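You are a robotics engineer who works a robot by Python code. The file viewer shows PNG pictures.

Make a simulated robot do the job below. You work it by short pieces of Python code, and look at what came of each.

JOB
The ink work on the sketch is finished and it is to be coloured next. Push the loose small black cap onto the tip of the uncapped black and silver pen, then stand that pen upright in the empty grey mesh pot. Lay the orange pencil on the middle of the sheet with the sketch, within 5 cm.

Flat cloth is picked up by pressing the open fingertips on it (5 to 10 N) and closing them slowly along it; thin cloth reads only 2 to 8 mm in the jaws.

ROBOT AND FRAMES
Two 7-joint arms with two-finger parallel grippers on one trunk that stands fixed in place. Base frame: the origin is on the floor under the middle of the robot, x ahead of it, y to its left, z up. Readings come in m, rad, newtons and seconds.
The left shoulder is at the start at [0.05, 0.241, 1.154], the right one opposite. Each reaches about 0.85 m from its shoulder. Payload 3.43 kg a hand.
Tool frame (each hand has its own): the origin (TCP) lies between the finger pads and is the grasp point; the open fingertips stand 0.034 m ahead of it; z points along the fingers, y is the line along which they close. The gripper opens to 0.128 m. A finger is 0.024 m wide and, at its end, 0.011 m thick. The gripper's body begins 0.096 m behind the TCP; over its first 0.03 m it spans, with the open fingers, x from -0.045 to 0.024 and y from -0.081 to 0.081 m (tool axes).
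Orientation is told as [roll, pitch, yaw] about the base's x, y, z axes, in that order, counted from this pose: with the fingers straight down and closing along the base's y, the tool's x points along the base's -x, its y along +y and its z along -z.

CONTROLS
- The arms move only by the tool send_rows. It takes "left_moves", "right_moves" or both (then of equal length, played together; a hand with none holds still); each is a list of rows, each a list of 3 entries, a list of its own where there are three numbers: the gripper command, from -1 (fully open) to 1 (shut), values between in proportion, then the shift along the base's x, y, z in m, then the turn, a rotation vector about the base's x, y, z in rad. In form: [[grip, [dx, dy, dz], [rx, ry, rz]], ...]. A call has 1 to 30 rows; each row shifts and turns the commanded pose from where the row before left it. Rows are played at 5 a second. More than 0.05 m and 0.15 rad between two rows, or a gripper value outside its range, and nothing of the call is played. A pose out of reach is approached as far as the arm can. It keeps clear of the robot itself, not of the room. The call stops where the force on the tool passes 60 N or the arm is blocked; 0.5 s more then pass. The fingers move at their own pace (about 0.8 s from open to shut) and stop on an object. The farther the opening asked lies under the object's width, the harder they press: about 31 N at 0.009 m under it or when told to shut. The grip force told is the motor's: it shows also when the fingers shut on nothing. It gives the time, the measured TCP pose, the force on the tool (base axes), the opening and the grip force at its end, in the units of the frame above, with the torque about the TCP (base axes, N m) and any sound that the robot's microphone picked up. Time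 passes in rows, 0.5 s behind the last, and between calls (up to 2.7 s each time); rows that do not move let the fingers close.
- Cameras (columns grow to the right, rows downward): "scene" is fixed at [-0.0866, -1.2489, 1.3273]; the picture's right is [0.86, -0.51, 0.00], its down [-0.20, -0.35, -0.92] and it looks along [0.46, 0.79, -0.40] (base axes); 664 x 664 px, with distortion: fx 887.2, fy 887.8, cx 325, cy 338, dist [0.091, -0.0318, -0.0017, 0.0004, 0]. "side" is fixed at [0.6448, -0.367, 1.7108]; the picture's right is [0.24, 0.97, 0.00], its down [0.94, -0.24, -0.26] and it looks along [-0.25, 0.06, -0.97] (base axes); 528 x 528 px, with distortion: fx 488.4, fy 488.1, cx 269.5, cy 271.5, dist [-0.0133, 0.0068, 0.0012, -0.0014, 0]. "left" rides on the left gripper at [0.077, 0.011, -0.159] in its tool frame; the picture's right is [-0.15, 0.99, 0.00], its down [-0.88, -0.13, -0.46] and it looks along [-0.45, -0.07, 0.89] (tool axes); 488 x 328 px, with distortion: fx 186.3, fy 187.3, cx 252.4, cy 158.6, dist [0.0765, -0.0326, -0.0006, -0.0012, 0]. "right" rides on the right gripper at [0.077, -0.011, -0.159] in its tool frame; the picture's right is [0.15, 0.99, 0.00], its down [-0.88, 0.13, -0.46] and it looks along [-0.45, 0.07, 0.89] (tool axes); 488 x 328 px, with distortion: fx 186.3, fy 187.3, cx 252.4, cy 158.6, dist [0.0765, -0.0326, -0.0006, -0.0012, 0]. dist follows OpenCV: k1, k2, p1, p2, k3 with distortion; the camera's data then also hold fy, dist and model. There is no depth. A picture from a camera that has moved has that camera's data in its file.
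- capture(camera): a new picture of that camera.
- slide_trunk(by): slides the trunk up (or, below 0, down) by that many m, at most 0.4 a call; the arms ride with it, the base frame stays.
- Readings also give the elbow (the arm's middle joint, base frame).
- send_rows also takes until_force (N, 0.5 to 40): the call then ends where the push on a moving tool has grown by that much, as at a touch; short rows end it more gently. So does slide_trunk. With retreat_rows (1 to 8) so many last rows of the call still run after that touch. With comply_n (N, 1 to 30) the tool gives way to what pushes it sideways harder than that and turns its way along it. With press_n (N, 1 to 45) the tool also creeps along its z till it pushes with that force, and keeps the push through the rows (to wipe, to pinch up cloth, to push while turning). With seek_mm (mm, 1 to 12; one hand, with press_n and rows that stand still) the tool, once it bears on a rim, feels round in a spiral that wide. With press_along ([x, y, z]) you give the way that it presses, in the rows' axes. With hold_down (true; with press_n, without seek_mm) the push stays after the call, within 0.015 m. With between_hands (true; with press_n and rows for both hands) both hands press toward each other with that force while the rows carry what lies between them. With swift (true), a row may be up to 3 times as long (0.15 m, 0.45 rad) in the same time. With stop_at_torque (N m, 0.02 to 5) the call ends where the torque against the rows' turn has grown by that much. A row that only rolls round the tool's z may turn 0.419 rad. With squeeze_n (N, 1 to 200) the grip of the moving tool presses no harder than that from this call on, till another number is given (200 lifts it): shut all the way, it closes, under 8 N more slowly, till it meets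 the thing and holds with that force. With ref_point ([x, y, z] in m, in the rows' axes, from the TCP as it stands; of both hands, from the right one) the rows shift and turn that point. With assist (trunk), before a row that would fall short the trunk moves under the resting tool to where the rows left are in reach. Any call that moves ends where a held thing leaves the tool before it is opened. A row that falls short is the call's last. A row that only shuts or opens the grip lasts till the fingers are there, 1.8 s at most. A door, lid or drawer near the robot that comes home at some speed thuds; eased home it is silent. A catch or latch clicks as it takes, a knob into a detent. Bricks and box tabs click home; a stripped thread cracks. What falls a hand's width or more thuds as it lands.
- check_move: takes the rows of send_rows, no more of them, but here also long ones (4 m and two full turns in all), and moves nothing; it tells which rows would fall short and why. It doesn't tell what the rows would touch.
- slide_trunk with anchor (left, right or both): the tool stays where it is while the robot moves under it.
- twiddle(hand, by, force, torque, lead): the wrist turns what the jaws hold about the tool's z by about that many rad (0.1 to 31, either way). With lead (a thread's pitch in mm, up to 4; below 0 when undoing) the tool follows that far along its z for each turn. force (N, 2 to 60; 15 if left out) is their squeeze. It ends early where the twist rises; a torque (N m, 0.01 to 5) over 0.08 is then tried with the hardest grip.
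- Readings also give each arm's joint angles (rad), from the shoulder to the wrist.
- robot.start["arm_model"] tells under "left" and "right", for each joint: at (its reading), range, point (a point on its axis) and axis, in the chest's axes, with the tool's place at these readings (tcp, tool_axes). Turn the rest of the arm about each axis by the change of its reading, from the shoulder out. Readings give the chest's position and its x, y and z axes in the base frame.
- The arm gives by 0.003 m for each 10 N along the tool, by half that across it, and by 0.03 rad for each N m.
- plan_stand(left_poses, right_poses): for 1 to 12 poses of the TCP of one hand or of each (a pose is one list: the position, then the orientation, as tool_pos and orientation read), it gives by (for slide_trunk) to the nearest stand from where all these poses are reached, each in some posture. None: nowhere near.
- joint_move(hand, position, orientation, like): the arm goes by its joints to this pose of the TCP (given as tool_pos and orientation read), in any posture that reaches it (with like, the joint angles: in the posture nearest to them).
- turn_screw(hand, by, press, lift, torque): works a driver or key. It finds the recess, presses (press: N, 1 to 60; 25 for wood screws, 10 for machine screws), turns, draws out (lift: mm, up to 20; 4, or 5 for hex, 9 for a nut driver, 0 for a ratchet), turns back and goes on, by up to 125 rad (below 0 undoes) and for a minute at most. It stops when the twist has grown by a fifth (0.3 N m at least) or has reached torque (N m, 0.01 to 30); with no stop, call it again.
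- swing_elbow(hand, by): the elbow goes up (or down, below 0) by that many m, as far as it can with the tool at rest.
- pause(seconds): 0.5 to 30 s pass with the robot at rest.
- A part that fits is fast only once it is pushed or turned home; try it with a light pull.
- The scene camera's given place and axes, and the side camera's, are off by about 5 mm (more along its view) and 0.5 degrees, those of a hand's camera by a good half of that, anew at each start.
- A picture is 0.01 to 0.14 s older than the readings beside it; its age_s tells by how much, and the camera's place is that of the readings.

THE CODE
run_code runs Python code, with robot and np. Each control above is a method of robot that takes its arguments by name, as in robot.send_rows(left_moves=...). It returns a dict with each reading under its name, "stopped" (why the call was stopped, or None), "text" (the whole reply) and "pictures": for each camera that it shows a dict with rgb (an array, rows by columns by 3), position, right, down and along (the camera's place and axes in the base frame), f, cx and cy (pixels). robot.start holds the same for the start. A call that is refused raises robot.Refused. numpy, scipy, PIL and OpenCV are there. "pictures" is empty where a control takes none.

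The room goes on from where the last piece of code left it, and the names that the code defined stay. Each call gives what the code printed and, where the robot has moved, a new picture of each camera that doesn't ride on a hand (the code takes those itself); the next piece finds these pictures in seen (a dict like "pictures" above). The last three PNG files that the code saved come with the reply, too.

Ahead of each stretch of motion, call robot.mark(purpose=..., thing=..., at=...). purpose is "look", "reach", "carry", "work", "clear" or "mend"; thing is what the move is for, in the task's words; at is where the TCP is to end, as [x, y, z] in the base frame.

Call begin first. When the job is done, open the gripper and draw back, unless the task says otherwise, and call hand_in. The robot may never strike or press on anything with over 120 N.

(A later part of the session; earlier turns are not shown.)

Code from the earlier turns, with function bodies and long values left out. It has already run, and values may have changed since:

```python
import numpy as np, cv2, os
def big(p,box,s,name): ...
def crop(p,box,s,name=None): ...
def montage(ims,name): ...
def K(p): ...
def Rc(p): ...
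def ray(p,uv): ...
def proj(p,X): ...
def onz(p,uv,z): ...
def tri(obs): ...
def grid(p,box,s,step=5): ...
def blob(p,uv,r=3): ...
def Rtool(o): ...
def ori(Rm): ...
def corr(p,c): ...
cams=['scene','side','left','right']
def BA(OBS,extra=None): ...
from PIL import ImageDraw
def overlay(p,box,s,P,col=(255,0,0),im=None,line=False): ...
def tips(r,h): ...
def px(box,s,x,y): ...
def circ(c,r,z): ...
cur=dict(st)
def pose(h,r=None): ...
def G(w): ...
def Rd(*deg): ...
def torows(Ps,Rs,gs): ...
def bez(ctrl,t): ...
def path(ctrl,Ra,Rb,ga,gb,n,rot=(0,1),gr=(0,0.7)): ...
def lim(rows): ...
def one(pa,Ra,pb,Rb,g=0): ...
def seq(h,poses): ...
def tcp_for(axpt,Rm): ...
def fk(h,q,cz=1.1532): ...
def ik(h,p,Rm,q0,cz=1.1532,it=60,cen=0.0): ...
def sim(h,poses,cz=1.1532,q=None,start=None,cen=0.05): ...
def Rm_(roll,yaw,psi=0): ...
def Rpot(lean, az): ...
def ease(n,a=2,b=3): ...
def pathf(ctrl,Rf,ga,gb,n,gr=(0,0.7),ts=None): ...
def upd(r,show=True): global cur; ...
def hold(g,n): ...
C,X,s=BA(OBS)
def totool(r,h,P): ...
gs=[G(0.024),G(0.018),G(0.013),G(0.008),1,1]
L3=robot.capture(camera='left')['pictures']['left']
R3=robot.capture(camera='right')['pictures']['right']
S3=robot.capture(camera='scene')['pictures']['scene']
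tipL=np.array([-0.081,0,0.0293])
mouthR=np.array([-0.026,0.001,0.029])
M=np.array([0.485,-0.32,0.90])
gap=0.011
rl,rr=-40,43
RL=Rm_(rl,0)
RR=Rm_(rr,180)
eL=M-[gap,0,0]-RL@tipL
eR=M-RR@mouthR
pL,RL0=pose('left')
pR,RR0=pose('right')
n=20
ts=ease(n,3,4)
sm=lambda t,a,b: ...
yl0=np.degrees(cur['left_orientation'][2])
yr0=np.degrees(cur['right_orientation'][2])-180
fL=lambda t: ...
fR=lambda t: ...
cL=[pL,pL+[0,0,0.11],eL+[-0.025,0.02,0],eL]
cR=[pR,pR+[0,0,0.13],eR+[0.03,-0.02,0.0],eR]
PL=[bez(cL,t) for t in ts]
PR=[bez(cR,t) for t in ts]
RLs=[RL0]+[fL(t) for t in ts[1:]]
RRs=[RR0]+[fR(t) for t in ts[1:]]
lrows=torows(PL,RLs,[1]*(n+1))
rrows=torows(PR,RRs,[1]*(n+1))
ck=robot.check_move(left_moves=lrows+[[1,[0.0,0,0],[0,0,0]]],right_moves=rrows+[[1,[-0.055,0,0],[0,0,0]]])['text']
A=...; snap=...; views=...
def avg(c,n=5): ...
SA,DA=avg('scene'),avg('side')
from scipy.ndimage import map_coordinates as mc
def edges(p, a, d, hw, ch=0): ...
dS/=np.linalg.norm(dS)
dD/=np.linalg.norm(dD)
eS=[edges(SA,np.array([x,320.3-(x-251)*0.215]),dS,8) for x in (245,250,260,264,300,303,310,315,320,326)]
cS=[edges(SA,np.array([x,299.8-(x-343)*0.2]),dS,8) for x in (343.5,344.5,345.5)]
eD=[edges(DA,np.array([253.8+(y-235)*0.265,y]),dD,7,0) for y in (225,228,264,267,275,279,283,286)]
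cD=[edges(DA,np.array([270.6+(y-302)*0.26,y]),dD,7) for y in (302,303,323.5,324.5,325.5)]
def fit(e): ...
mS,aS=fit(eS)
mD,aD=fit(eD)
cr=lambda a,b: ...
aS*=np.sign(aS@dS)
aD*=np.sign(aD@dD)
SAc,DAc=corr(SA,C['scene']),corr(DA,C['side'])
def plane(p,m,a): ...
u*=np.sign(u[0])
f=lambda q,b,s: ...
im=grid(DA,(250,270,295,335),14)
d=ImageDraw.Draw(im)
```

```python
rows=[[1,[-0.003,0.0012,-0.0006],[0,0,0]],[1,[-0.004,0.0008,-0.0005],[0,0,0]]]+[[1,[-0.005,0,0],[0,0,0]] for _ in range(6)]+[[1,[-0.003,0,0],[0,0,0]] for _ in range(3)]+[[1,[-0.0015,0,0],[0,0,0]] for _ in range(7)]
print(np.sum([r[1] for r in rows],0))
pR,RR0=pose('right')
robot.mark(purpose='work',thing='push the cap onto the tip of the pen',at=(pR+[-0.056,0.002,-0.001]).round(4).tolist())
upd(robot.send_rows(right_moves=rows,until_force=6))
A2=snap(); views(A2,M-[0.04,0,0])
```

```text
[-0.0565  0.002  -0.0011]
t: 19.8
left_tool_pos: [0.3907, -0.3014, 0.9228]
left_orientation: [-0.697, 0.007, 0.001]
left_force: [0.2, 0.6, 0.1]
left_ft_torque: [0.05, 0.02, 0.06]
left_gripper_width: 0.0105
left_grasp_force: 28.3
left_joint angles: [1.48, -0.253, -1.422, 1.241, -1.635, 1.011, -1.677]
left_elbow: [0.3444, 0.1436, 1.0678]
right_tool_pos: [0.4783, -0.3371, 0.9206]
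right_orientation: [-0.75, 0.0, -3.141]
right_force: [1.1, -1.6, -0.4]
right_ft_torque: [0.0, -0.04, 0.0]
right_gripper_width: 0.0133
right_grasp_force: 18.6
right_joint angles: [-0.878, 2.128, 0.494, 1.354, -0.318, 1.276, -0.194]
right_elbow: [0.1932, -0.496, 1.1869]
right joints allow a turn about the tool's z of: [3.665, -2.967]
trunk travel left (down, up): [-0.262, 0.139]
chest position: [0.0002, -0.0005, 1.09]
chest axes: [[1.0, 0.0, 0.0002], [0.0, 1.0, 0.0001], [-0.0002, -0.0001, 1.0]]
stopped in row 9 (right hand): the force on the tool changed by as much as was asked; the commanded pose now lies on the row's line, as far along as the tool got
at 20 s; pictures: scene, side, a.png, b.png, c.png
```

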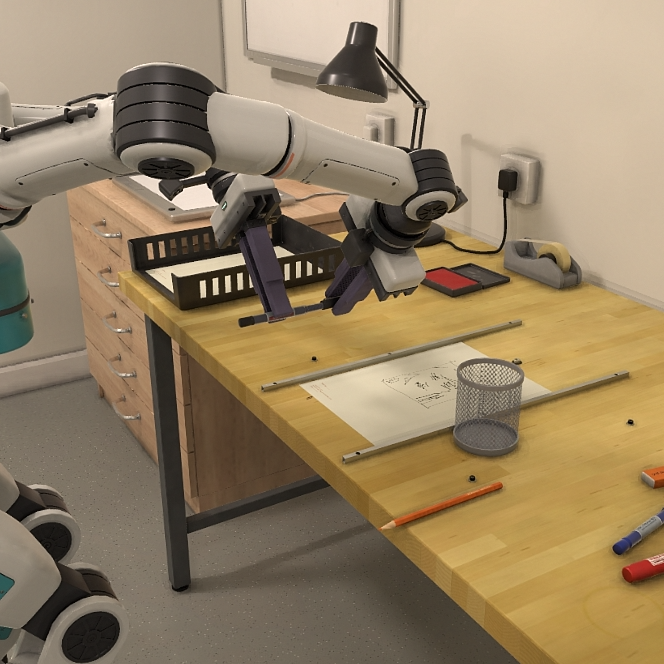

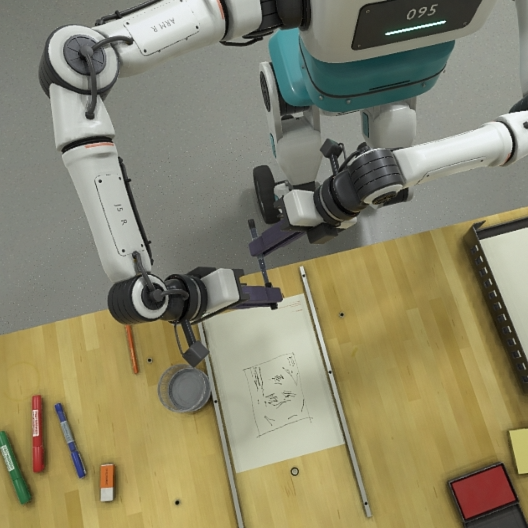

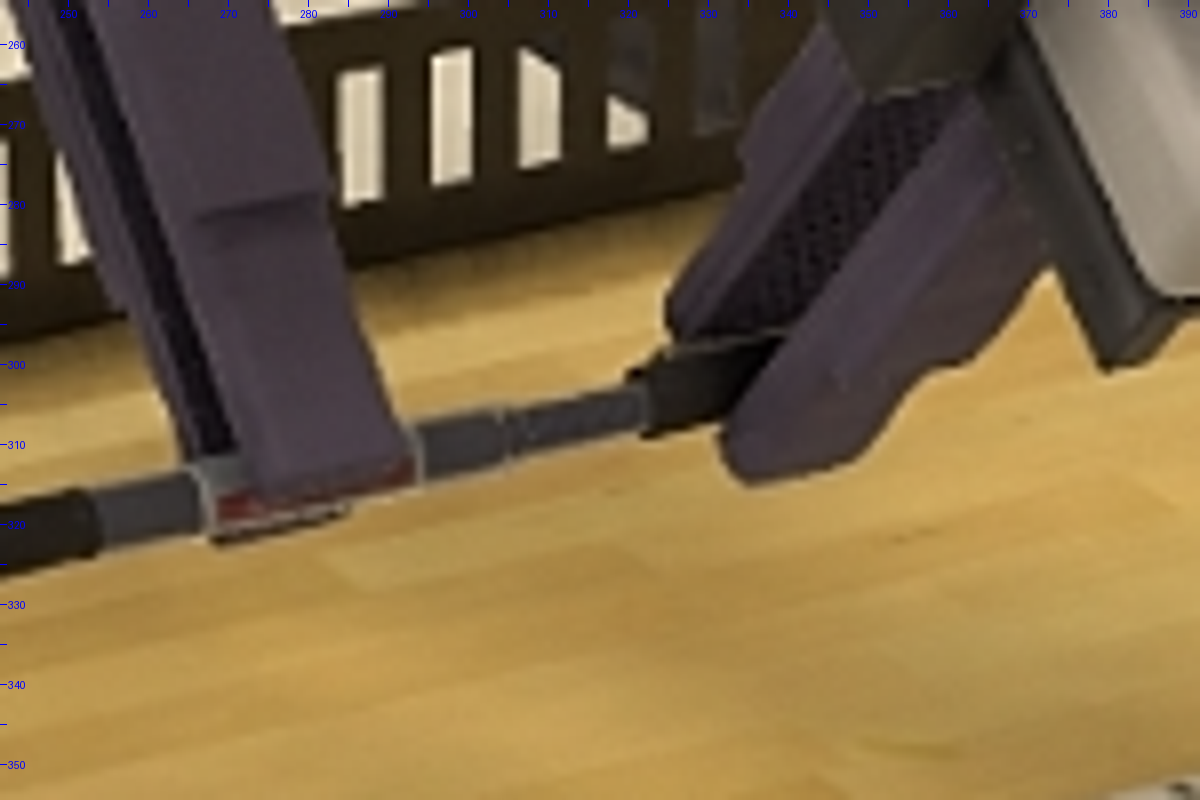

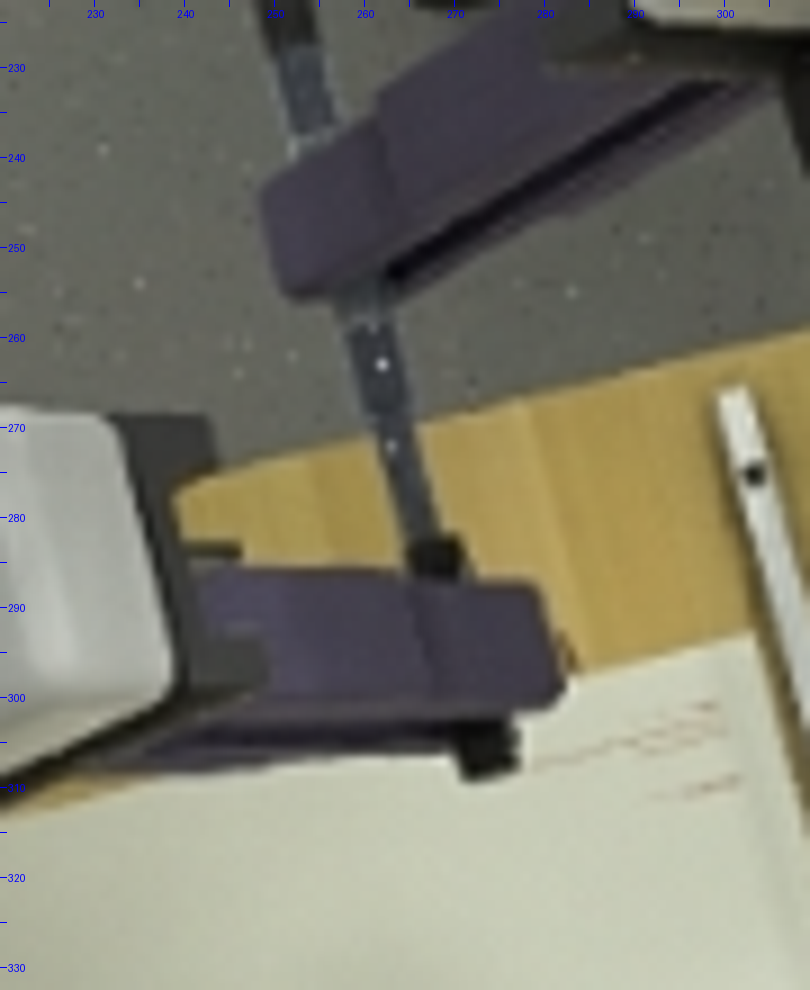

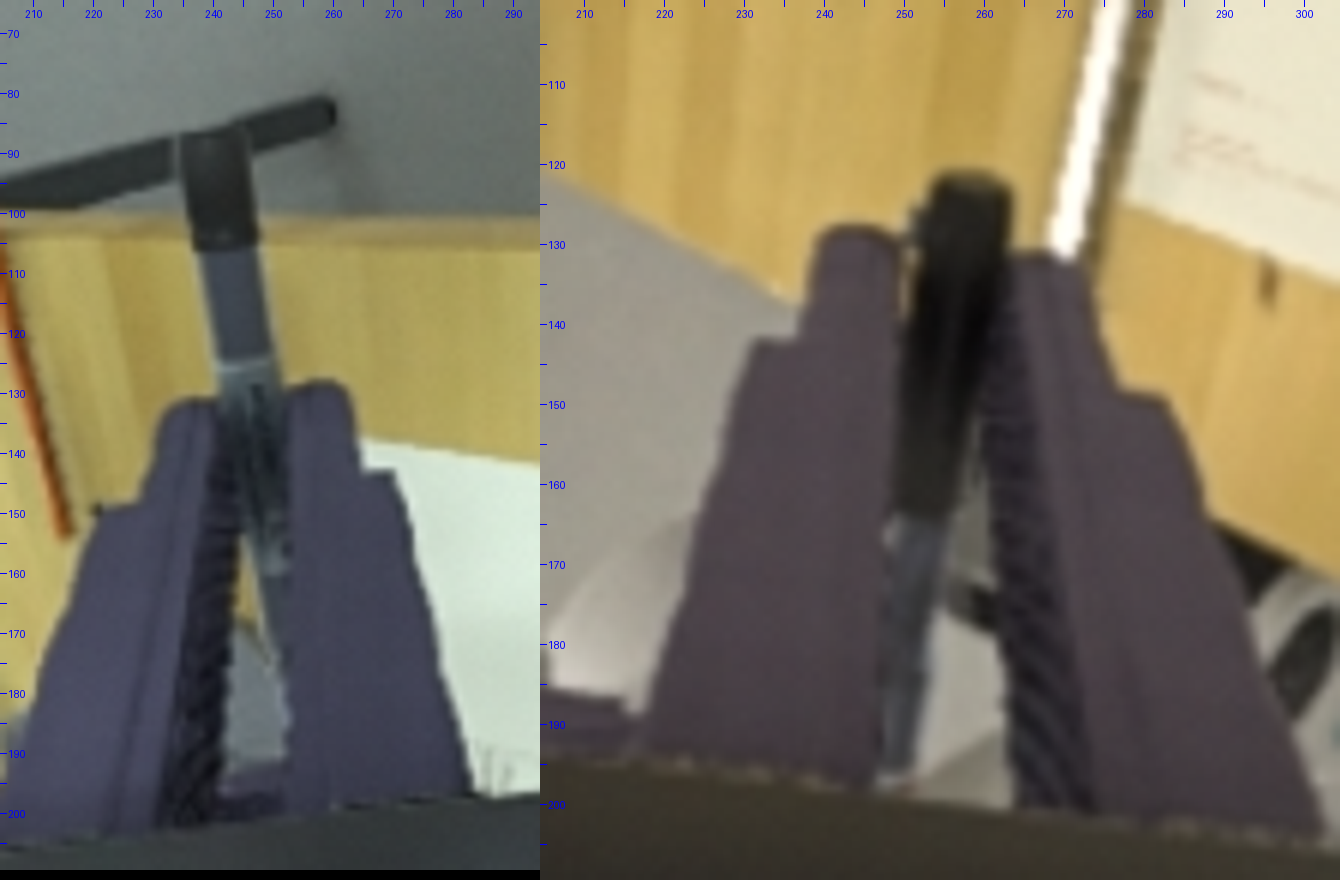

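```python
SA,DA=avg('scene'),avg('side'); RA=avg('right')
def axes(SA,DA,xs,cxs,ys,cys):
    eS=[edges(SA,np.array([x,320.3-(x-251)*0.215]),dS,8) for x in xs]
    cS=[edges(SA,np.array([x,320.3-(x-251)*0.215]),dS,8) for x in cxs]
    eD=[edges(DA,np.array([253.8+(y-235)*0.265,y]),dD,7,0) for y in ys]
    cD=[edges(DA,np.array([253.8+(y-235)*0.265,y]),dD,7) for y in cys]
    mS,aS=fit(eS); mD,aD=fit(eD); aS*=np.sign(aS@dS); aD*=np.sign(aD@dD)
    print('scene',[(float(round(cr(aS,u-mS),2)),float(round(w,1))) for u,w in eS],[(float(round(cr(aS,u-mS),2)),float(round(w,1))) for u,w in cS])
    print('side',[(float(round(cr(aD,u-mD),2)),float(round(w,1))) for u,w in eD],[(float(round(cr(aD,u-mD),2)),float(round(w,1))) for u,w in cD])
    u=np.cross(plane(corr(SA,C['scene']),mS,aS),plane(corr(DA,C['side']),mD,aD)); u/=np.linalg.norm(u); u*=np.sign(u[0]); print('pen dir',u.round(4))
    im=grid(SA,(285,285,355,325),16); d=ImageDraw.Draw(im)
    d.line([f(mS,(285,285),16),f(mS+90*aS,(285,285),16)],fill=(255,0,0)); im.save('a.png')
    im=grid(DA,(245,250,290,315),14); d=ImageDraw.Draw(im)
    d.line([f(mD,(245,250),14),f(mD+90*aD,(245,250),14)],fill=(255,0,0)); im.save('b.png')
    return mS,aS,mD,aD
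ax=axes(SA,DA,(243,248,258,262,298,301,308,312,316),(321,322,323),(223,226,262,265,273,276,279),(284,285,305.5,306.5))
crop(RA,(225,110,285,205),10,'c.png')
```

```text
scene [(0.09, 9.2), (0.0, 9.1), (-0.05, 8.0), (-0.07, 7.7), (-0.11, 7.5), (0.01, 7.5), (0.11, 5.9), (0.09, 5.9), (-0.07, 6.1)] [(-0.29, 9.2), (-0.3, 9.2), (-0.44, 9.5)]
side [(-0.05, 6.2), (0.05, 6.0), (-0.0, 5.2), (-0.02, 5.2), (0.06, 4.8), (-0.01, 4.4), (-0.03, 4.2)] [(-0.87, 6.5), (-0.99, 6.8), (-1.2, 7.7), (-1.15, 7.4)]
pen dir [ 0.9999 -0.0023 -0.0126]
at 20 s; pictures: a.png, b.png, c.png
```

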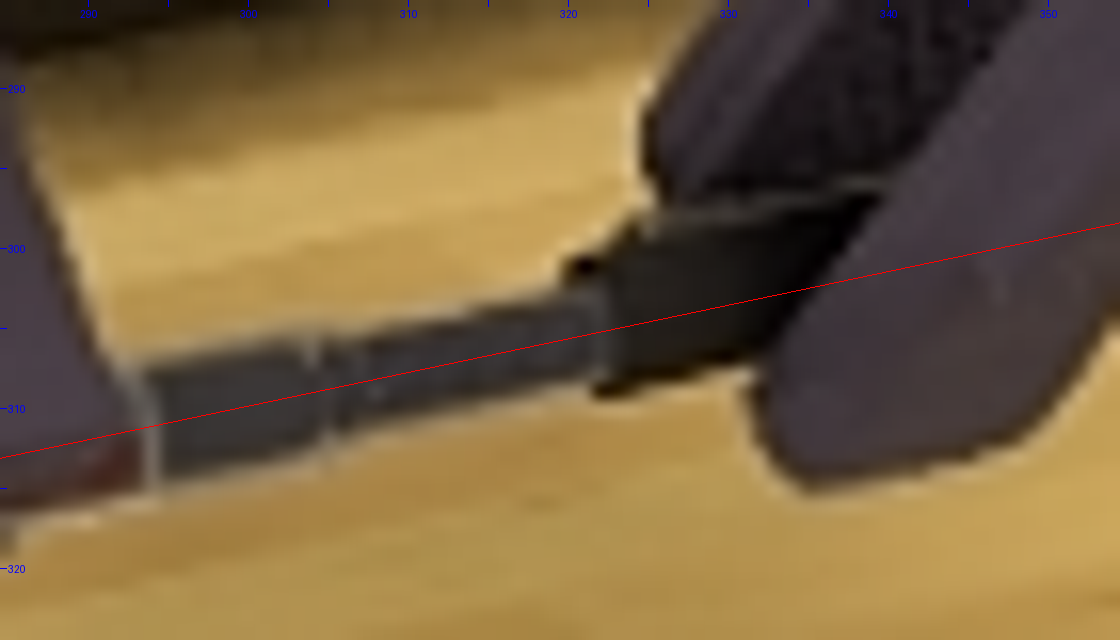

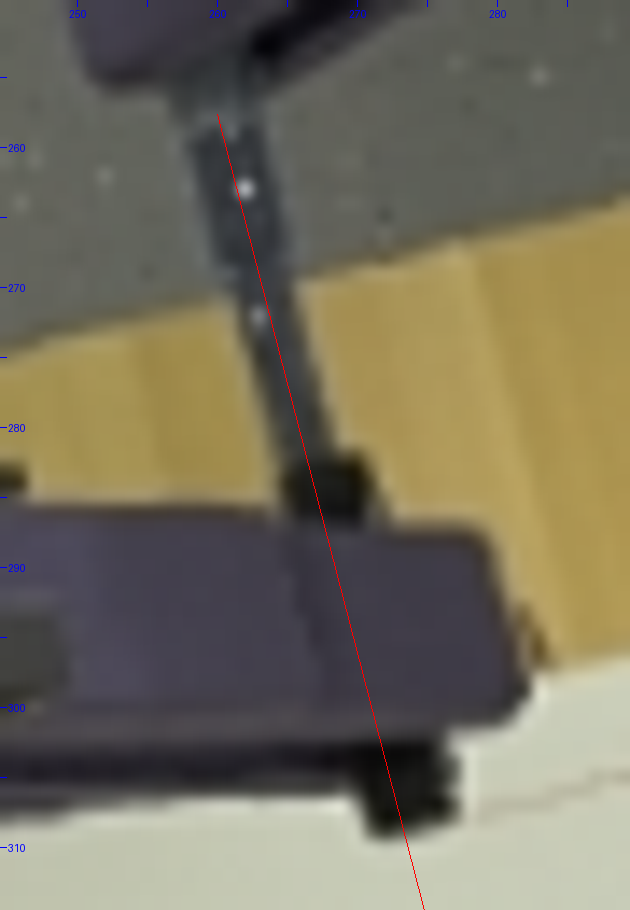

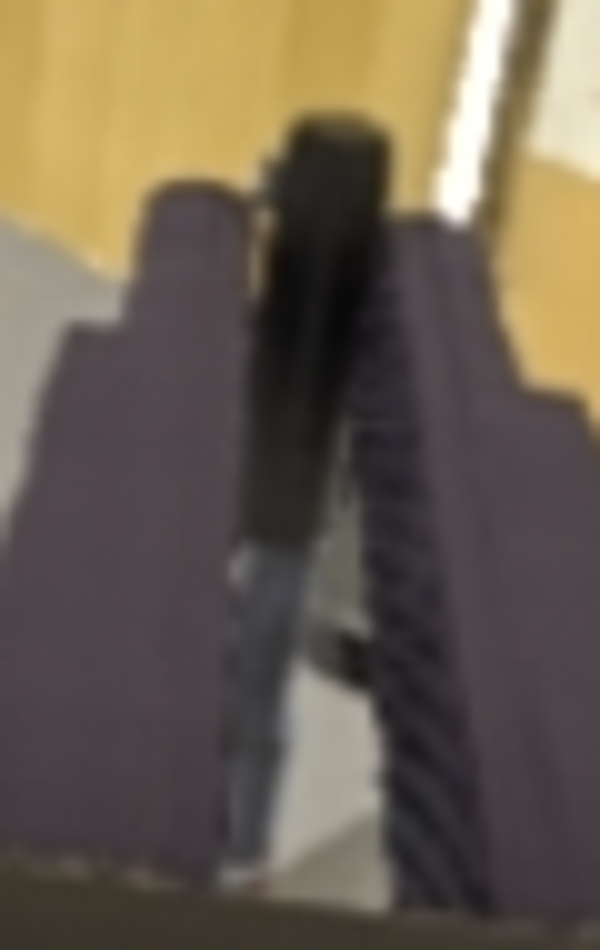

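```python
rows=[[1,[0,-0.0014,0.0002],[0,0,0]]]+[[1,[-0.001,0,0],[0,0,0]]]+[[1,[-0.002,0,0],[0,0,0]] for _ in range(4)]
upd(robot.send_rows(right_moves=rows,until_force=5))
SA,DA=avg('scene'),avg('side'); RA=avg('right')
crop(SA,(285,285,355,325),16,'a.png'); crop(DA,(245,250,290,315),14,'b.png'); crop(RA,(225,110,285,205),10,'c.png')
```

```text
t: 21.4
left_tool_pos: [0.388, -0.3026, 0.9237]
left_orientation: [-0.698, 0.013, -0.01]
left_force: [-0.8, 0.8, -0.2]
left_ft_torque: [0.0, 0.04, -0.01]
left_gripper_width: 0.0105
left_grasp_force: 28.4
left_joint angles: [1.477, -0.255, -1.419, 1.241, -1.627, 1.012, -1.684]
left_elbow: [0.3427, 0.1469, 1.0649]
right_tool_pos: [0.4765, -0.3384, 0.9209]
right_orientation: [-0.751, -0.002, 3.141]
right_force: [1.0, 0.4, 0.0]
right_ft_torque: [-0.01, -0.03, -0.05]
right_gripper_width: 0.0133
right_grasp_force: 18.7
right_joint angles: [-0.866, 2.115, 0.485, 1.367, -0.325, 1.278, -0.192]
right_elbow: [0.1917, -0.4969, 1.1829]
right joints allow a turn about the tool's z of: [3.665, -2.967]
trunk travel left (down, up): [-0.262, 0.139]
chest position: [0.0002, -0.0005, 1.09]
chest axes: [[1.0, 0.0, 0.0002], [0.0, 1.0, 0.0], [-0.0002, 0.0, 1.0]]
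stopped in row 6 (right hand): the force on the tool changed by as much as was asked; the commanded pose now lies on the row's line, as far along as the tool got
at 21 s; pictures: scene, side, a.png, b.png, c.png
```

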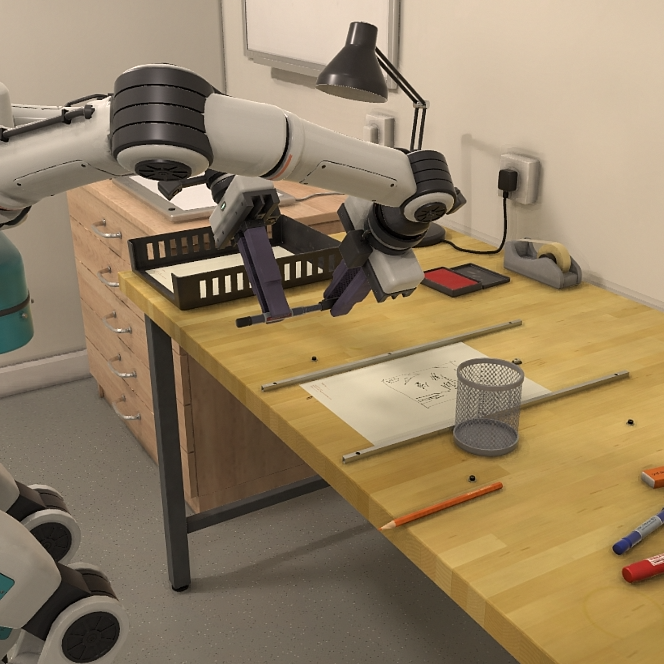

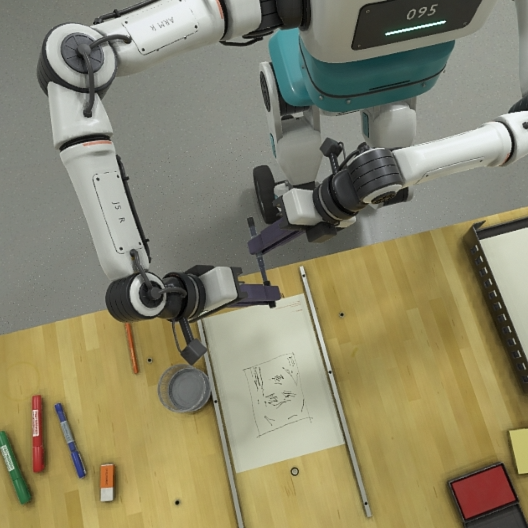

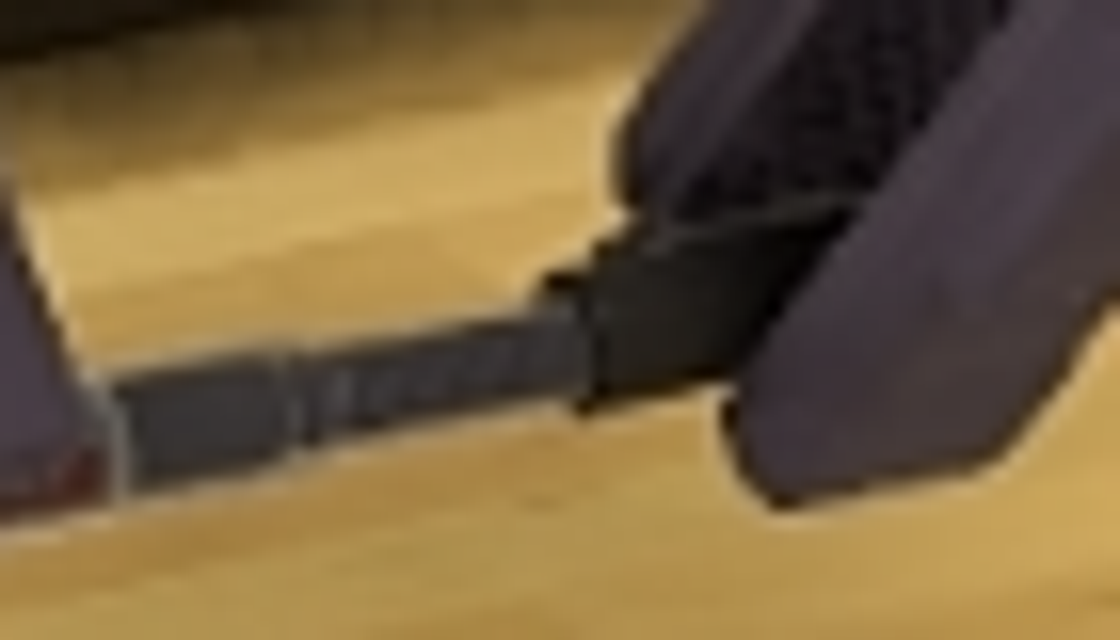

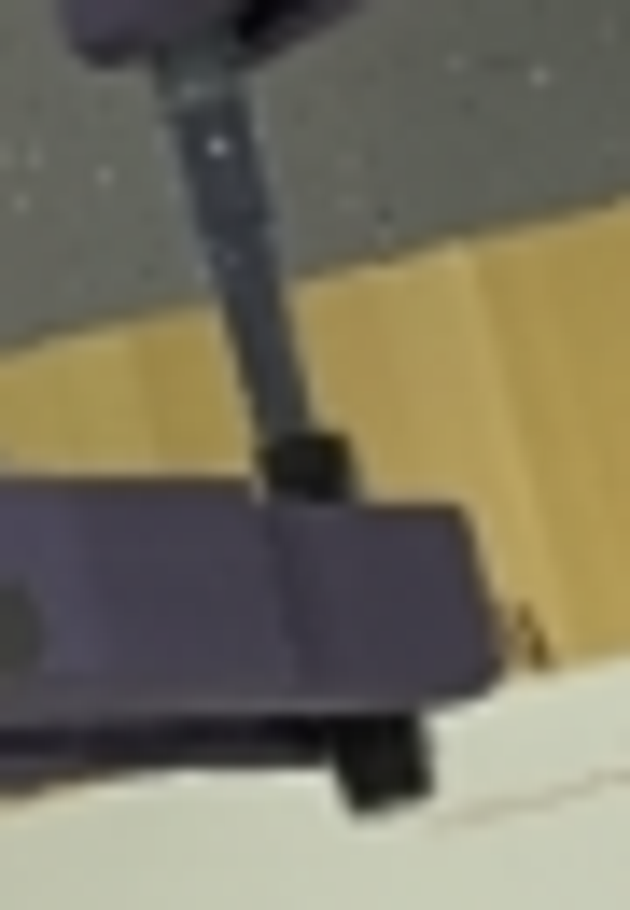

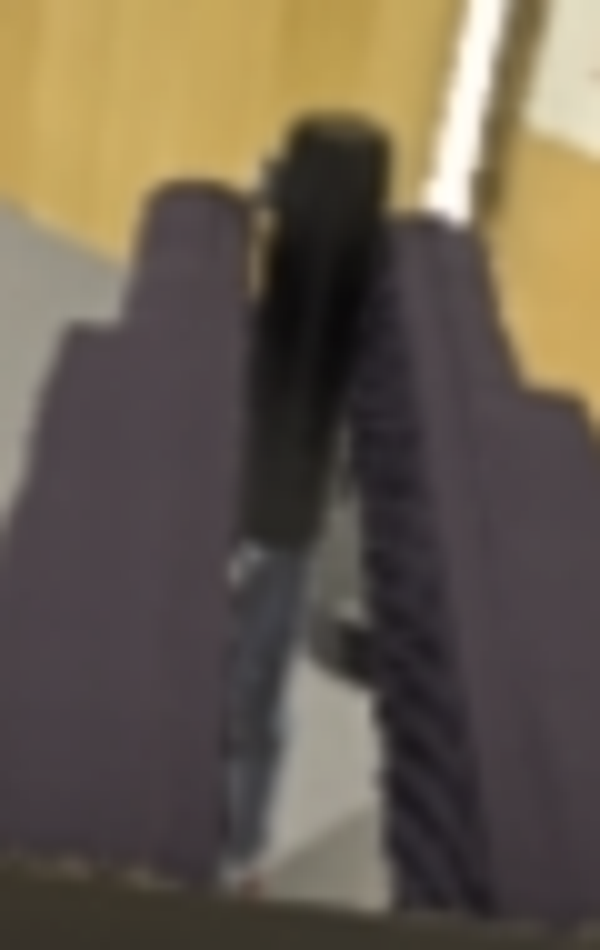

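```python
ax=axes(SA,DA,(241,246,256,260,296,299,306,310,314),(320,321,322),(222,225,261,264,272,275,278),(283,284,304.5,305.5))
def prof(p,m,a,s0,s1,off=0):
    s=np.arange(s0,s1,0.5); n=np.array([-a[1],a[0]]); q=m+np.outer(s,a)+off*n
    return q,np.array([mc(p['rgb'][:,:,k].astype(float),[q[:,1],q[:,0]],order=1) for k in range(3)]).T
mS,aS,mD,aD=ax
q,v=prof(SA,mS,aS,0,50)
print([(round(a[0],1),int(b[2])) for a,b in zip(q,v)][::2])
m0=np.array([287.84,312.38]); 
q,v=prof(A['scene'],np.array([300.0,309.76]),np.array([0.9766,-0.215]),-8,50)
print([(round(a[0],1),int(b[2])) for a,b in zip(q,v)][::2])
montage([crop(A['scene'],(290,285,355,325),10),crop(SA,(286,285,351,325),10)],'c.png')
```

```text
scene [(0.06, 9.2), (-0.08, 9.1), (0.02, 7.7), (0.02, 7.9), (-0.09, 7.5), (-0.0, 7.7), (0.02, 5.9), (0.02, 5.7), (0.02, 5.9)] [(-0.34, 9.3), (-0.29, 9.2), (-0.3, 9.2)]
side [(0.01, 6.2), (0.02, 6.1), (-0.04, 5.4), (-0.1, 5.4), (0.05, 4.6), (0.06, 4.2), (0.0, 4.2)] [(-0.96, 6.4), (-0.98, 6.4), (-1.0, 6.9), (-1.01, 6.4)]
pen dir [ 0.9997 -0.0139 -0.0182]
[(np.float64(280.9), 56), (np.float64(281.9), 57), (np.float64(282.9), 57), (np.float64(283.9), 59), (np.float64(284.9), 58), (np.float64(285.8), 53), (np.float64(286.8), 52), (np.float64(287.8), 56), (np.float64(288.8), 55), (np.float64(289.8), 53), (np.float64(290.7), 61), (np.float64(291.7), 81), (np.float64(292.7), 59), (np.float64(293.7), 48), (np.float64(294.7), 50), (np.float64(295.7), 51), (np.float64(296.6), 52), (np.float64(297.6), 52), (np.float64(298.6), 53), (np.float64(299.6), 53), (np.float64(300.6), 53), (np.float64(301.5), 52), (np.float64(302.5), 58), (np.float64(303.5), 55), (np.float64(304.5), 54), (np.float64(305.5), 64), (np.float64(306.4), 60), (np.float64(307.4), 51), (np.float64(308.4), 54), (np.float64(309.4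), 52), (np.float64(310.4), 50), (np.float64(311.3), 51), (np.float64(312.3), 50), (np.float64(313.3), 48), (np.float64(314.3), 49), (np.float64(315.3), 51), (np.float64(316.2), 50), (np.float64(317.2), 47), (np.float64(318.2), 50), (np.float64(319.2), 50), (np.float64(320.2), 46), (np.float64(321.2), 41), (np.float64(322.1), 21), (np.float64(323.1), 30), (np.float64(324.1), 28), (np.float64(325.1), 28), (np.float64(326.1), 26), (np.float64(327.0), 25), (np.float64(328.0), 23), (np.float64(329.0), 21)]
[(np.float64(292.2), 62), (np.float64(293.2), 60), (np.float64(294.1), 65), (np.float64(295.1), 76), (np.float64(296.1), 103), (np.float64(297.1), 65), (np.float64(298.0), 48), (np.float64(299.0), 53), (np.float64(300.0), 53), (np.float64(301.0), 53), (np.float64(302.0), 55), (np.float64(302.9), 56), (np.float64(303.9), 55), (np.float64(304.9), 55), (np.float64(305.9), 52), (np.float64(306.8), 51), (np.float64(307.8), 51), (np.float64(308.8), 59), (np.float64(309.8), 59), (np.float64(310.7), 54), (np.float64(311.7), 57), (np.float64(312.7), 60), (np.float64(313.7), 54), (np.float64(314.6), 52), (np.float64(315.6), 56), (np.float64(316.6), 57), (np.float64(317.6), 53), (np.float64(318.6), 53), (np.float64(319.5), 56), (np.float64(320.5), 55), (np.float64(321.5), 51), (np.float64(322.5), 50), (np.float64(323.4), 49), (np.float64(324.4), 47), (np.float64(325.4), 34), (np.float64(326.4), 17), (np.float64(327.3), 11), (np.float64(328.3), 3), (np.float64(329.3), 3), (np.float64(330.3), 31), (np.float64(331.3), 68), (np.float64(332.2), 64), (np.float64(333.2), 66), (np.float64(334.2), 65), (np.float64(335.2), 70), (np.float64(336.1), 72), (np.float64(337.1), 70), (np.float64(338.1), 70), (np.float64(339.1), 77), (np.float64(340.0), 97), (np.float64(341.0), 13), (np.float64(342.0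), 0), (np.float64(343.0), 0), (np.float64(343.9), 0), (np.float64(344.9), 23), (np.float64(345.9), 34), (np.float64(346.9), 30), (np.float64(347.9), 30)]
at 21 s; pictures: a.png, b.png, c.png
```

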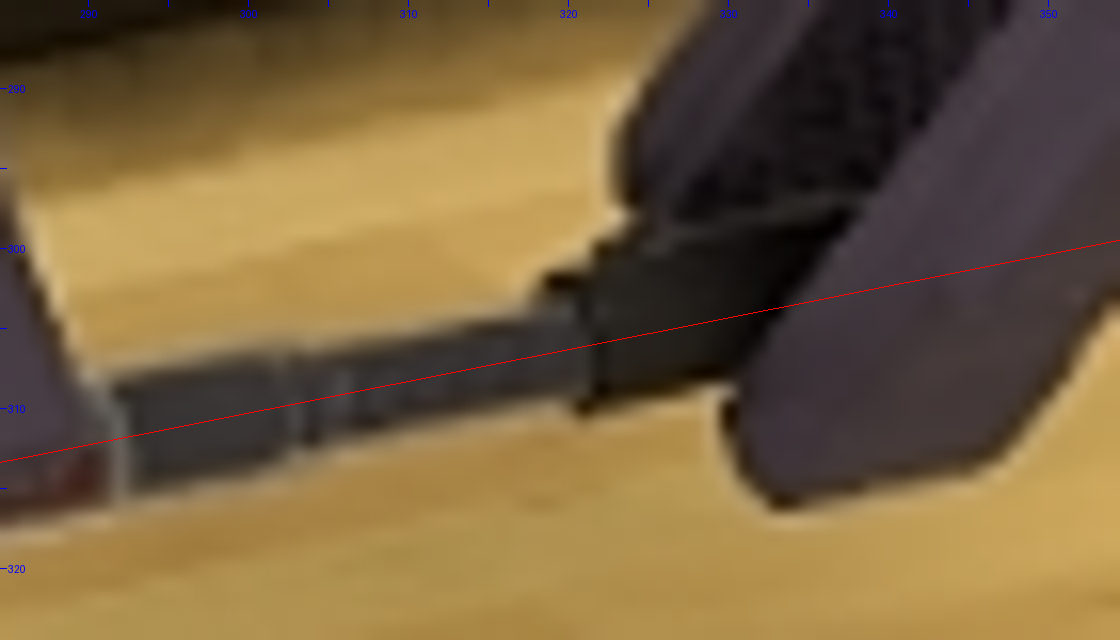

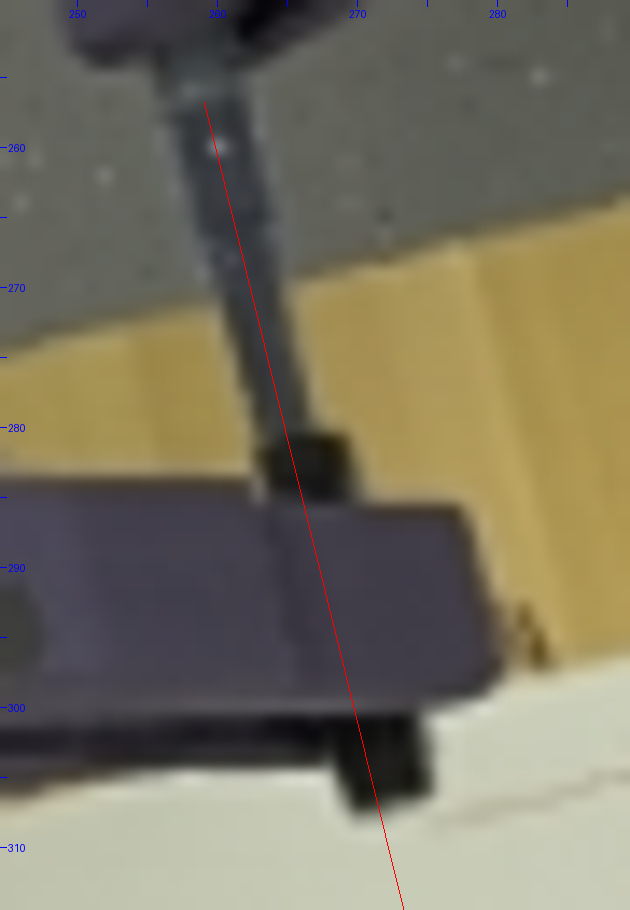

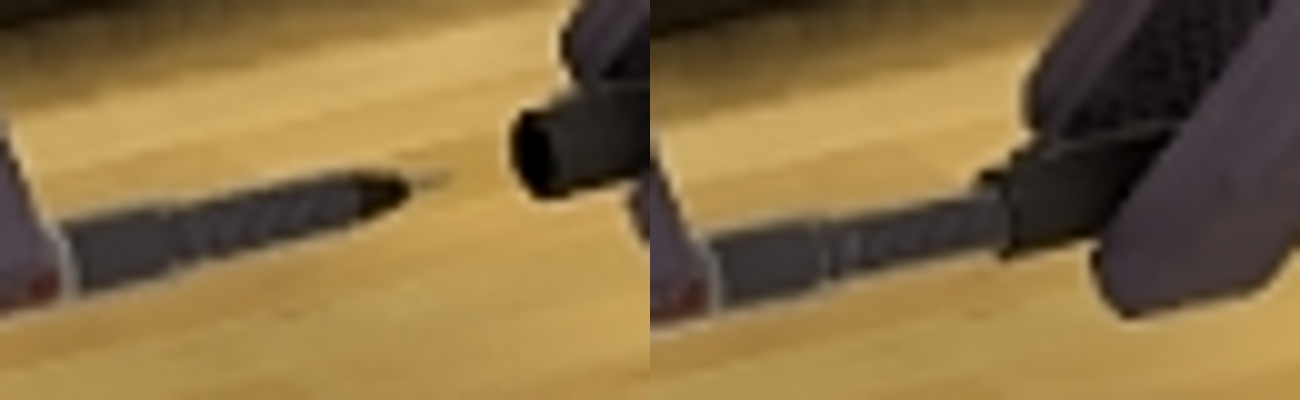

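```python
def meas(SA,DA,sh,csh):
    # sh, csh: how far pen and cap have moved along x (m) since the first lined-up pictures
    k=sh*1000; c=csh*1000
    eS=[edges(SA,np.array([x,320.3-(x-251)*0.215]),dS,8) for x in np.array([245,250,260,264,300,303,310,314,318])+k*0.72]
    cS=[edges(SA,np.array([x,320.3-(x-251)*0.215]),dS,8) for x in np.array([343.2,344,344.8])+c*0.68]
    eD=[edges(DA,np.array([253.3+(y-235)*0.265,y]),dD,7,0) for y in np.array([225,228,264,267,275,278,281])+k*0.57]
    cD=[edges(DA,np.array([253.3+(y-235)*0.265,y]),dD,7) for y in np.array([302,303,324,325])+c*0.57]
    Sx,Dx=corr(SA,C['scene']),corr(DA,C['side'])
    def at(ms,as_,md,ad,x):
        n1,n2=plane(Sx,ms,as_),plane(Dx,md,ad)
        return np.linalg.solve(np.array([n1,n2,[1,0,0]]),[n1@Sx['position'],n2@Dx['position'],x])
    mS,aS=fit(eS); mD,aD=fit(eD); xm=0.4847+csh
    pen=at(mS,aS,mD,aD,xm); pen2=at(mS,aS,mD,aD,xm-0.1)
    cap=at(np.mean([u for u,w in cS],0),aS,np.mean([u for u,w in cD[:2]],0),aD,xm)
    print('pen',(pen*1000).round(2),'dir',((pen-pen2)*10).round(4),'cap',(cap*1000).round(2),'cap-pen',((cap-pen)*1000).round(2),[float(round(w,1)) for u,w in cS+cD])
    return cap-pen
meas(A['scene'],A['side'],0,0); meas(A2['scene'],A2['side'],-0.003,-0.0325); meas(SA,DA,-0.006,-0.035)
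```

```text
pen [ 484.7  -319.4   897.67] dir [ 1.      0.0025 -0.0057] cap [ 484.7  -321.49  898.74] cap-pen [ 0.   -2.09  1.07] [9.1, 9.2, 9.3, 7.0, 6.9, 6.9, 6.5]
pen [ 452.2  -320.28  897.72] dir [ 1.     -0.0035 -0.0117] cap [ 452.2  -318.34  897.26] cap-pen [ 0.    1.94 -0.46] [9.2, 9.2, 9.3, 6.3, 6.6, 7.7, 7.4]
pen [ 449.7 -321.5  897.3] dir [ 1.     -0.0138 -0.0186] cap [ 449.7  -319.97  897.07] cap-pen [ 0.    1.53 -0.23] [9.2, 9.3, 9.2, 6.6, 6.4, 6.9, 6.6]
at 21 s; pictures: none, as the robot has not moved
```

```python
pL,RL0=pose('left')
ref=np.array([0.4497,-0.3215,0.8973])-pL
robot.mark(purpose='mend',thing="centre the pen in the cap's mouth",at=(pL+[-0.002,0.001,-0.001]).round(4).tolist())
rows=[[1,[-0.002,0,0],[0,0,0]],[1,[0,0.0007,-0.0001],[0,-0.008,0.006]],[1,[0,0.0007,-0.0001],[0,-0.008,0.006]]]
upd(robot.send_rows(left_moves=rows,ref_point=ref.tolist()))
SA,DA=avg('scene'),avg('side'); RA=avg('right')
meas(SA,DA,-0.008,-0.035)
crop(SA,(285,285,355,325),16,'a.png'); crop(DA,(245,250,290,315),14,'b.png'); crop(RA,(225,110,285,205),10,'c.png')
```

```text
t: 22.3
left_tool_pos: [0.3856, -0.3014, 0.9223]
left_orientation: [-0.694, 0.0, 0.0]
left_force: [0.2, 0.0, -0.4]
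left_ft_torque: [-0.04, -0.01, 0.01]
left_gripper_width: 0.0105
left_grasp_force: 28.5
left_joint angles: [1.484, -0.248, -1.431, 1.269, -1.651, 1.005, -1.649]
left_elbow: [0.344, 0.1463, 1.0669]
right_tool_pos: [0.4766, -0.3383, 0.9209]
right_orientation: [-0.751, -0.002, 3.141]
right_force: [-0.3, -0.4, 0.5]
right_ft_torque: [0.02, -0.05, 0.01]
right_gripper_width: 0.0133
right_grasp_force: 18.9
right_joint angles: [-0.866, 2.115, 0.485, 1.367, -0.325, 1.278, -0.192]
right_elbow: [0.1869, -0.502, 1.1855]
left joints allow a turn about the tool's z of: [1.222, -4.538]
trunk travel left (down, up): [-0.262, 0.139]
chest position: [0.0004, -0.0005, 1.09]
chest axes: [[1.0, 0.0, -0.0001], [0.0, 1.0, 0.0], [0.0001, 0.0, 1.0]]
pen [ 449.7  -319.42  897.17] dir [ 1.     -0.0016 -0.0048] cap [ 449.7  -320.03  897.47] cap-pen [ 0.   -0.61  0.3 ] [8.9, 9.2, 9.3, 6.4, 6.4, 7.1, 6.8]
at 22 s; pictures: scene, side, a.png, b.png, c.png
```

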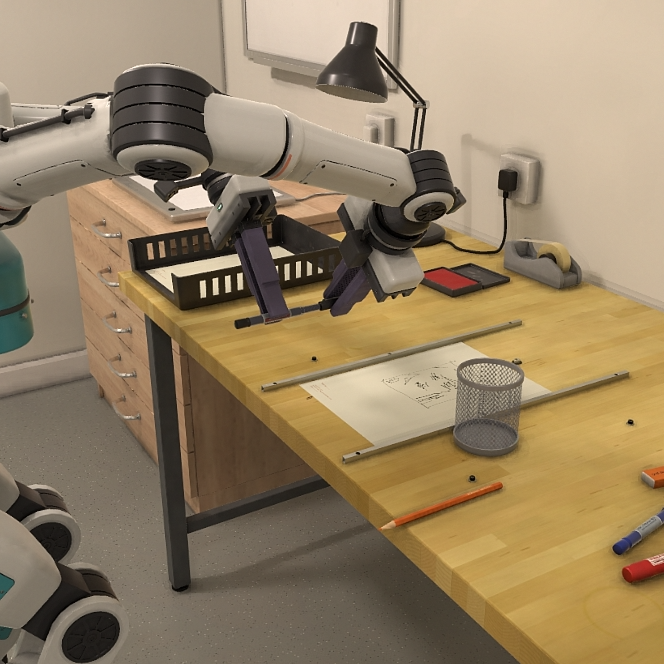

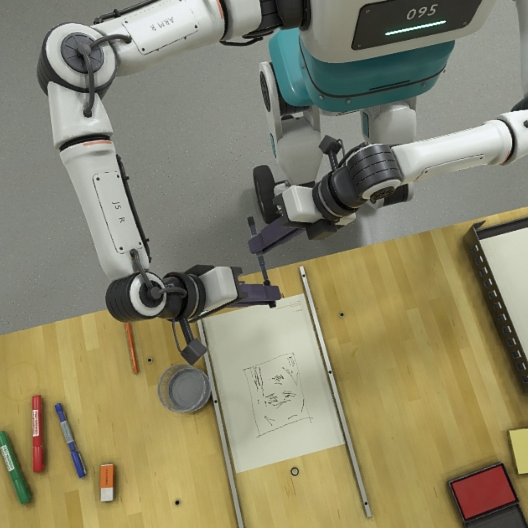

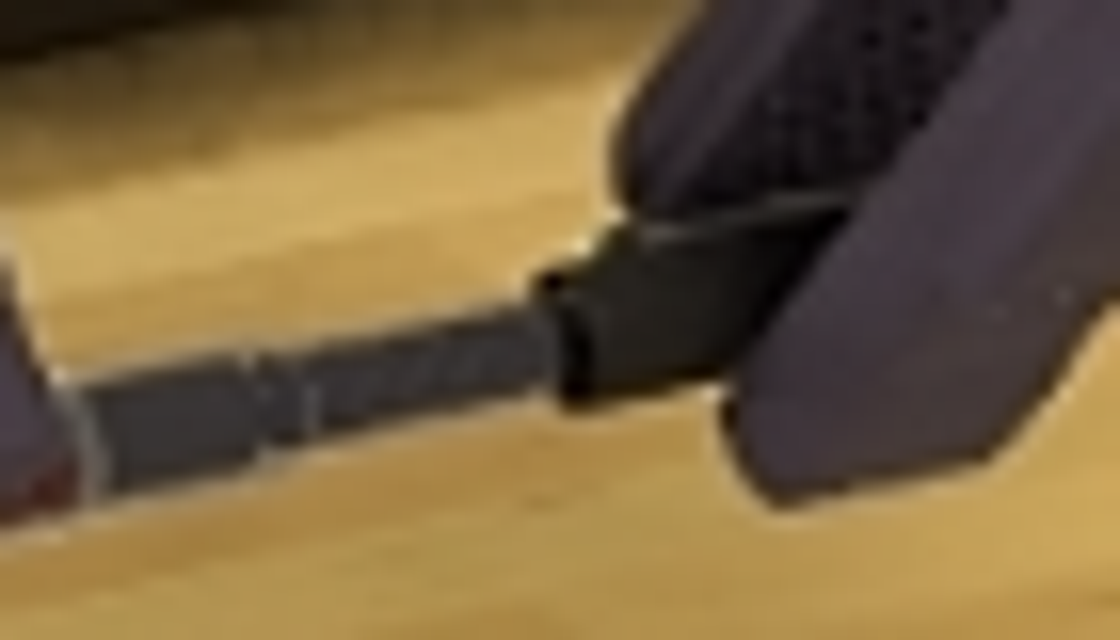

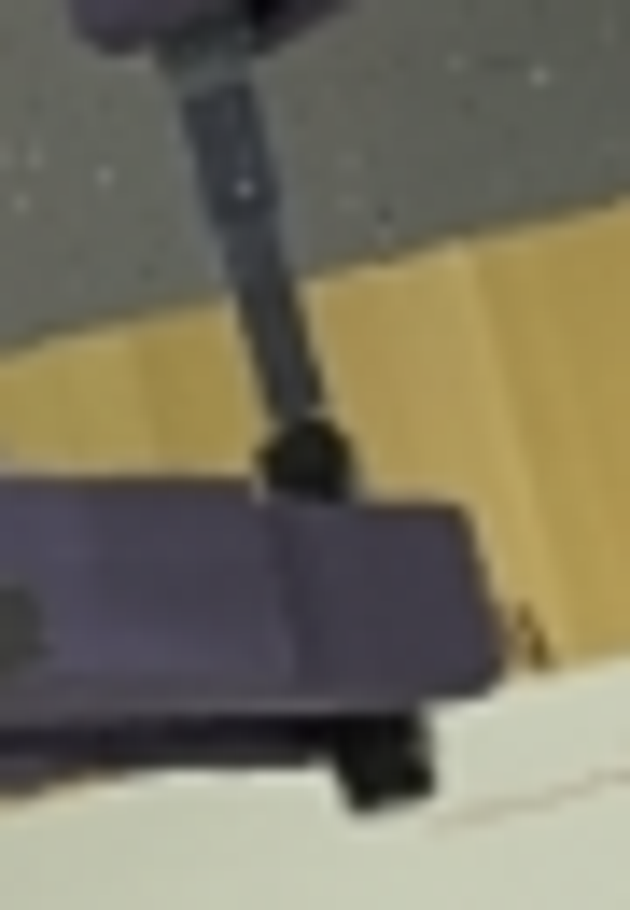

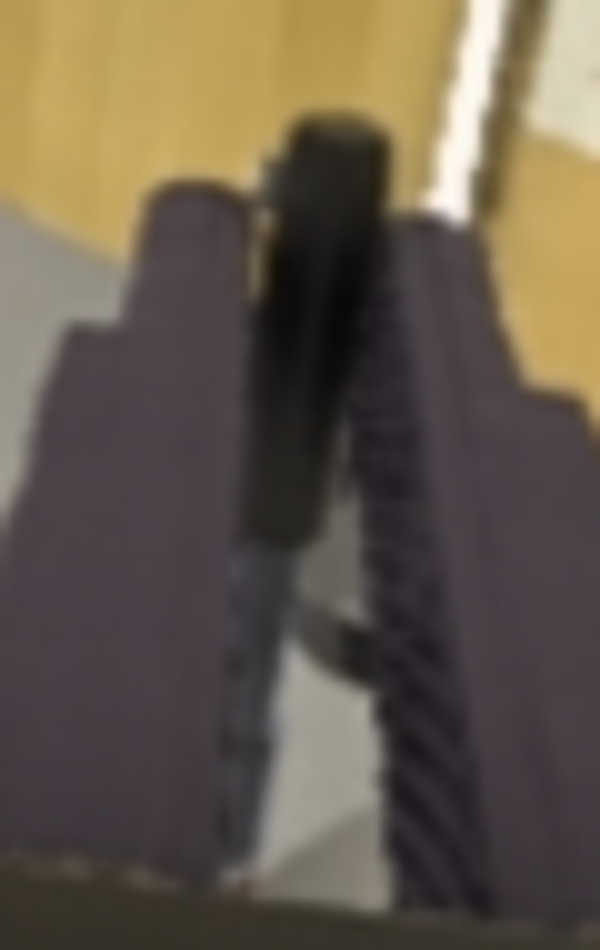

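```python
pR,RR0=pose('right')
robot.mark(purpose='work',thing='push the cap onto the tip of the pen',at=(pR+[-0.029,0,0]).round(4).tolist())
rows=[[1,[-0.001,0.0003,-0.0002],[0,0,0]]]+[[1,[-0.0015,0,0],[0,0,0]] for _ in range(3)]+[[1,[-0.003,0,0],[0,0,0]] for _ in range(6)]+[[1,[-0.0015,0,0],[0,0,0]] for _ in range(5)]
upd(robot.send_rows(right_moves=rows,until_force=6))
SA,DA=avg('scene'),avg('side'); RA=avg('right')
crop(SA,(275,285,345,325),16,'a.png'); crop(DA,(240,240,285,305),14,'b.png'); crop(RA,(225,110,285,205),10,'c.png')
```

```text
t: 25.6
left_tool_pos: [0.3826, -0.3021, 0.9224]
left_orientation: [-0.698, -0.001, 0.002]
left_force: [-4.5, 0.2, 0.5]
left_ft_torque: [-0.01, 0.12, -0.08]
left_gripper_width: 0.0105
left_grasp_force: 27.9
left_joint angles: [1.484, -0.246, -1.435, 1.283, -1.66, 0.998, -1.634]
left_elbow: [0.3436, 0.1477, 1.0679]
right_tool_pos: [0.4466, -0.3392, 0.9201]
right_orientation: [-0.749, 0.004, 3.137]
right_force: [4.5, -0.6, 0.6]
right_ft_torque: [-0.01, -0.08, -0.08]
right_gripper_width: 0.0133
right_grasp_force: 18.6
right_joint angles: [-0.735, 2.019, 0.415, 1.508, -0.408, 1.243, -0.14]
right_elbow: [0.1581, -0.5141, 1.1823]
right joints allow a turn about the tool's z of: [3.665, -2.967]
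trunk travel left (down, up): [-0.262, 0.139]
chest position: [0.0003, -0.0005, 1.09]
chest axes: [[1.0, 0.0, 0.0], [0.0, 1.0, 0.0], [0.0, 0.0, 1.0]]
at 26 s; pictures: scene, side, a.png, b.png, c.png
```

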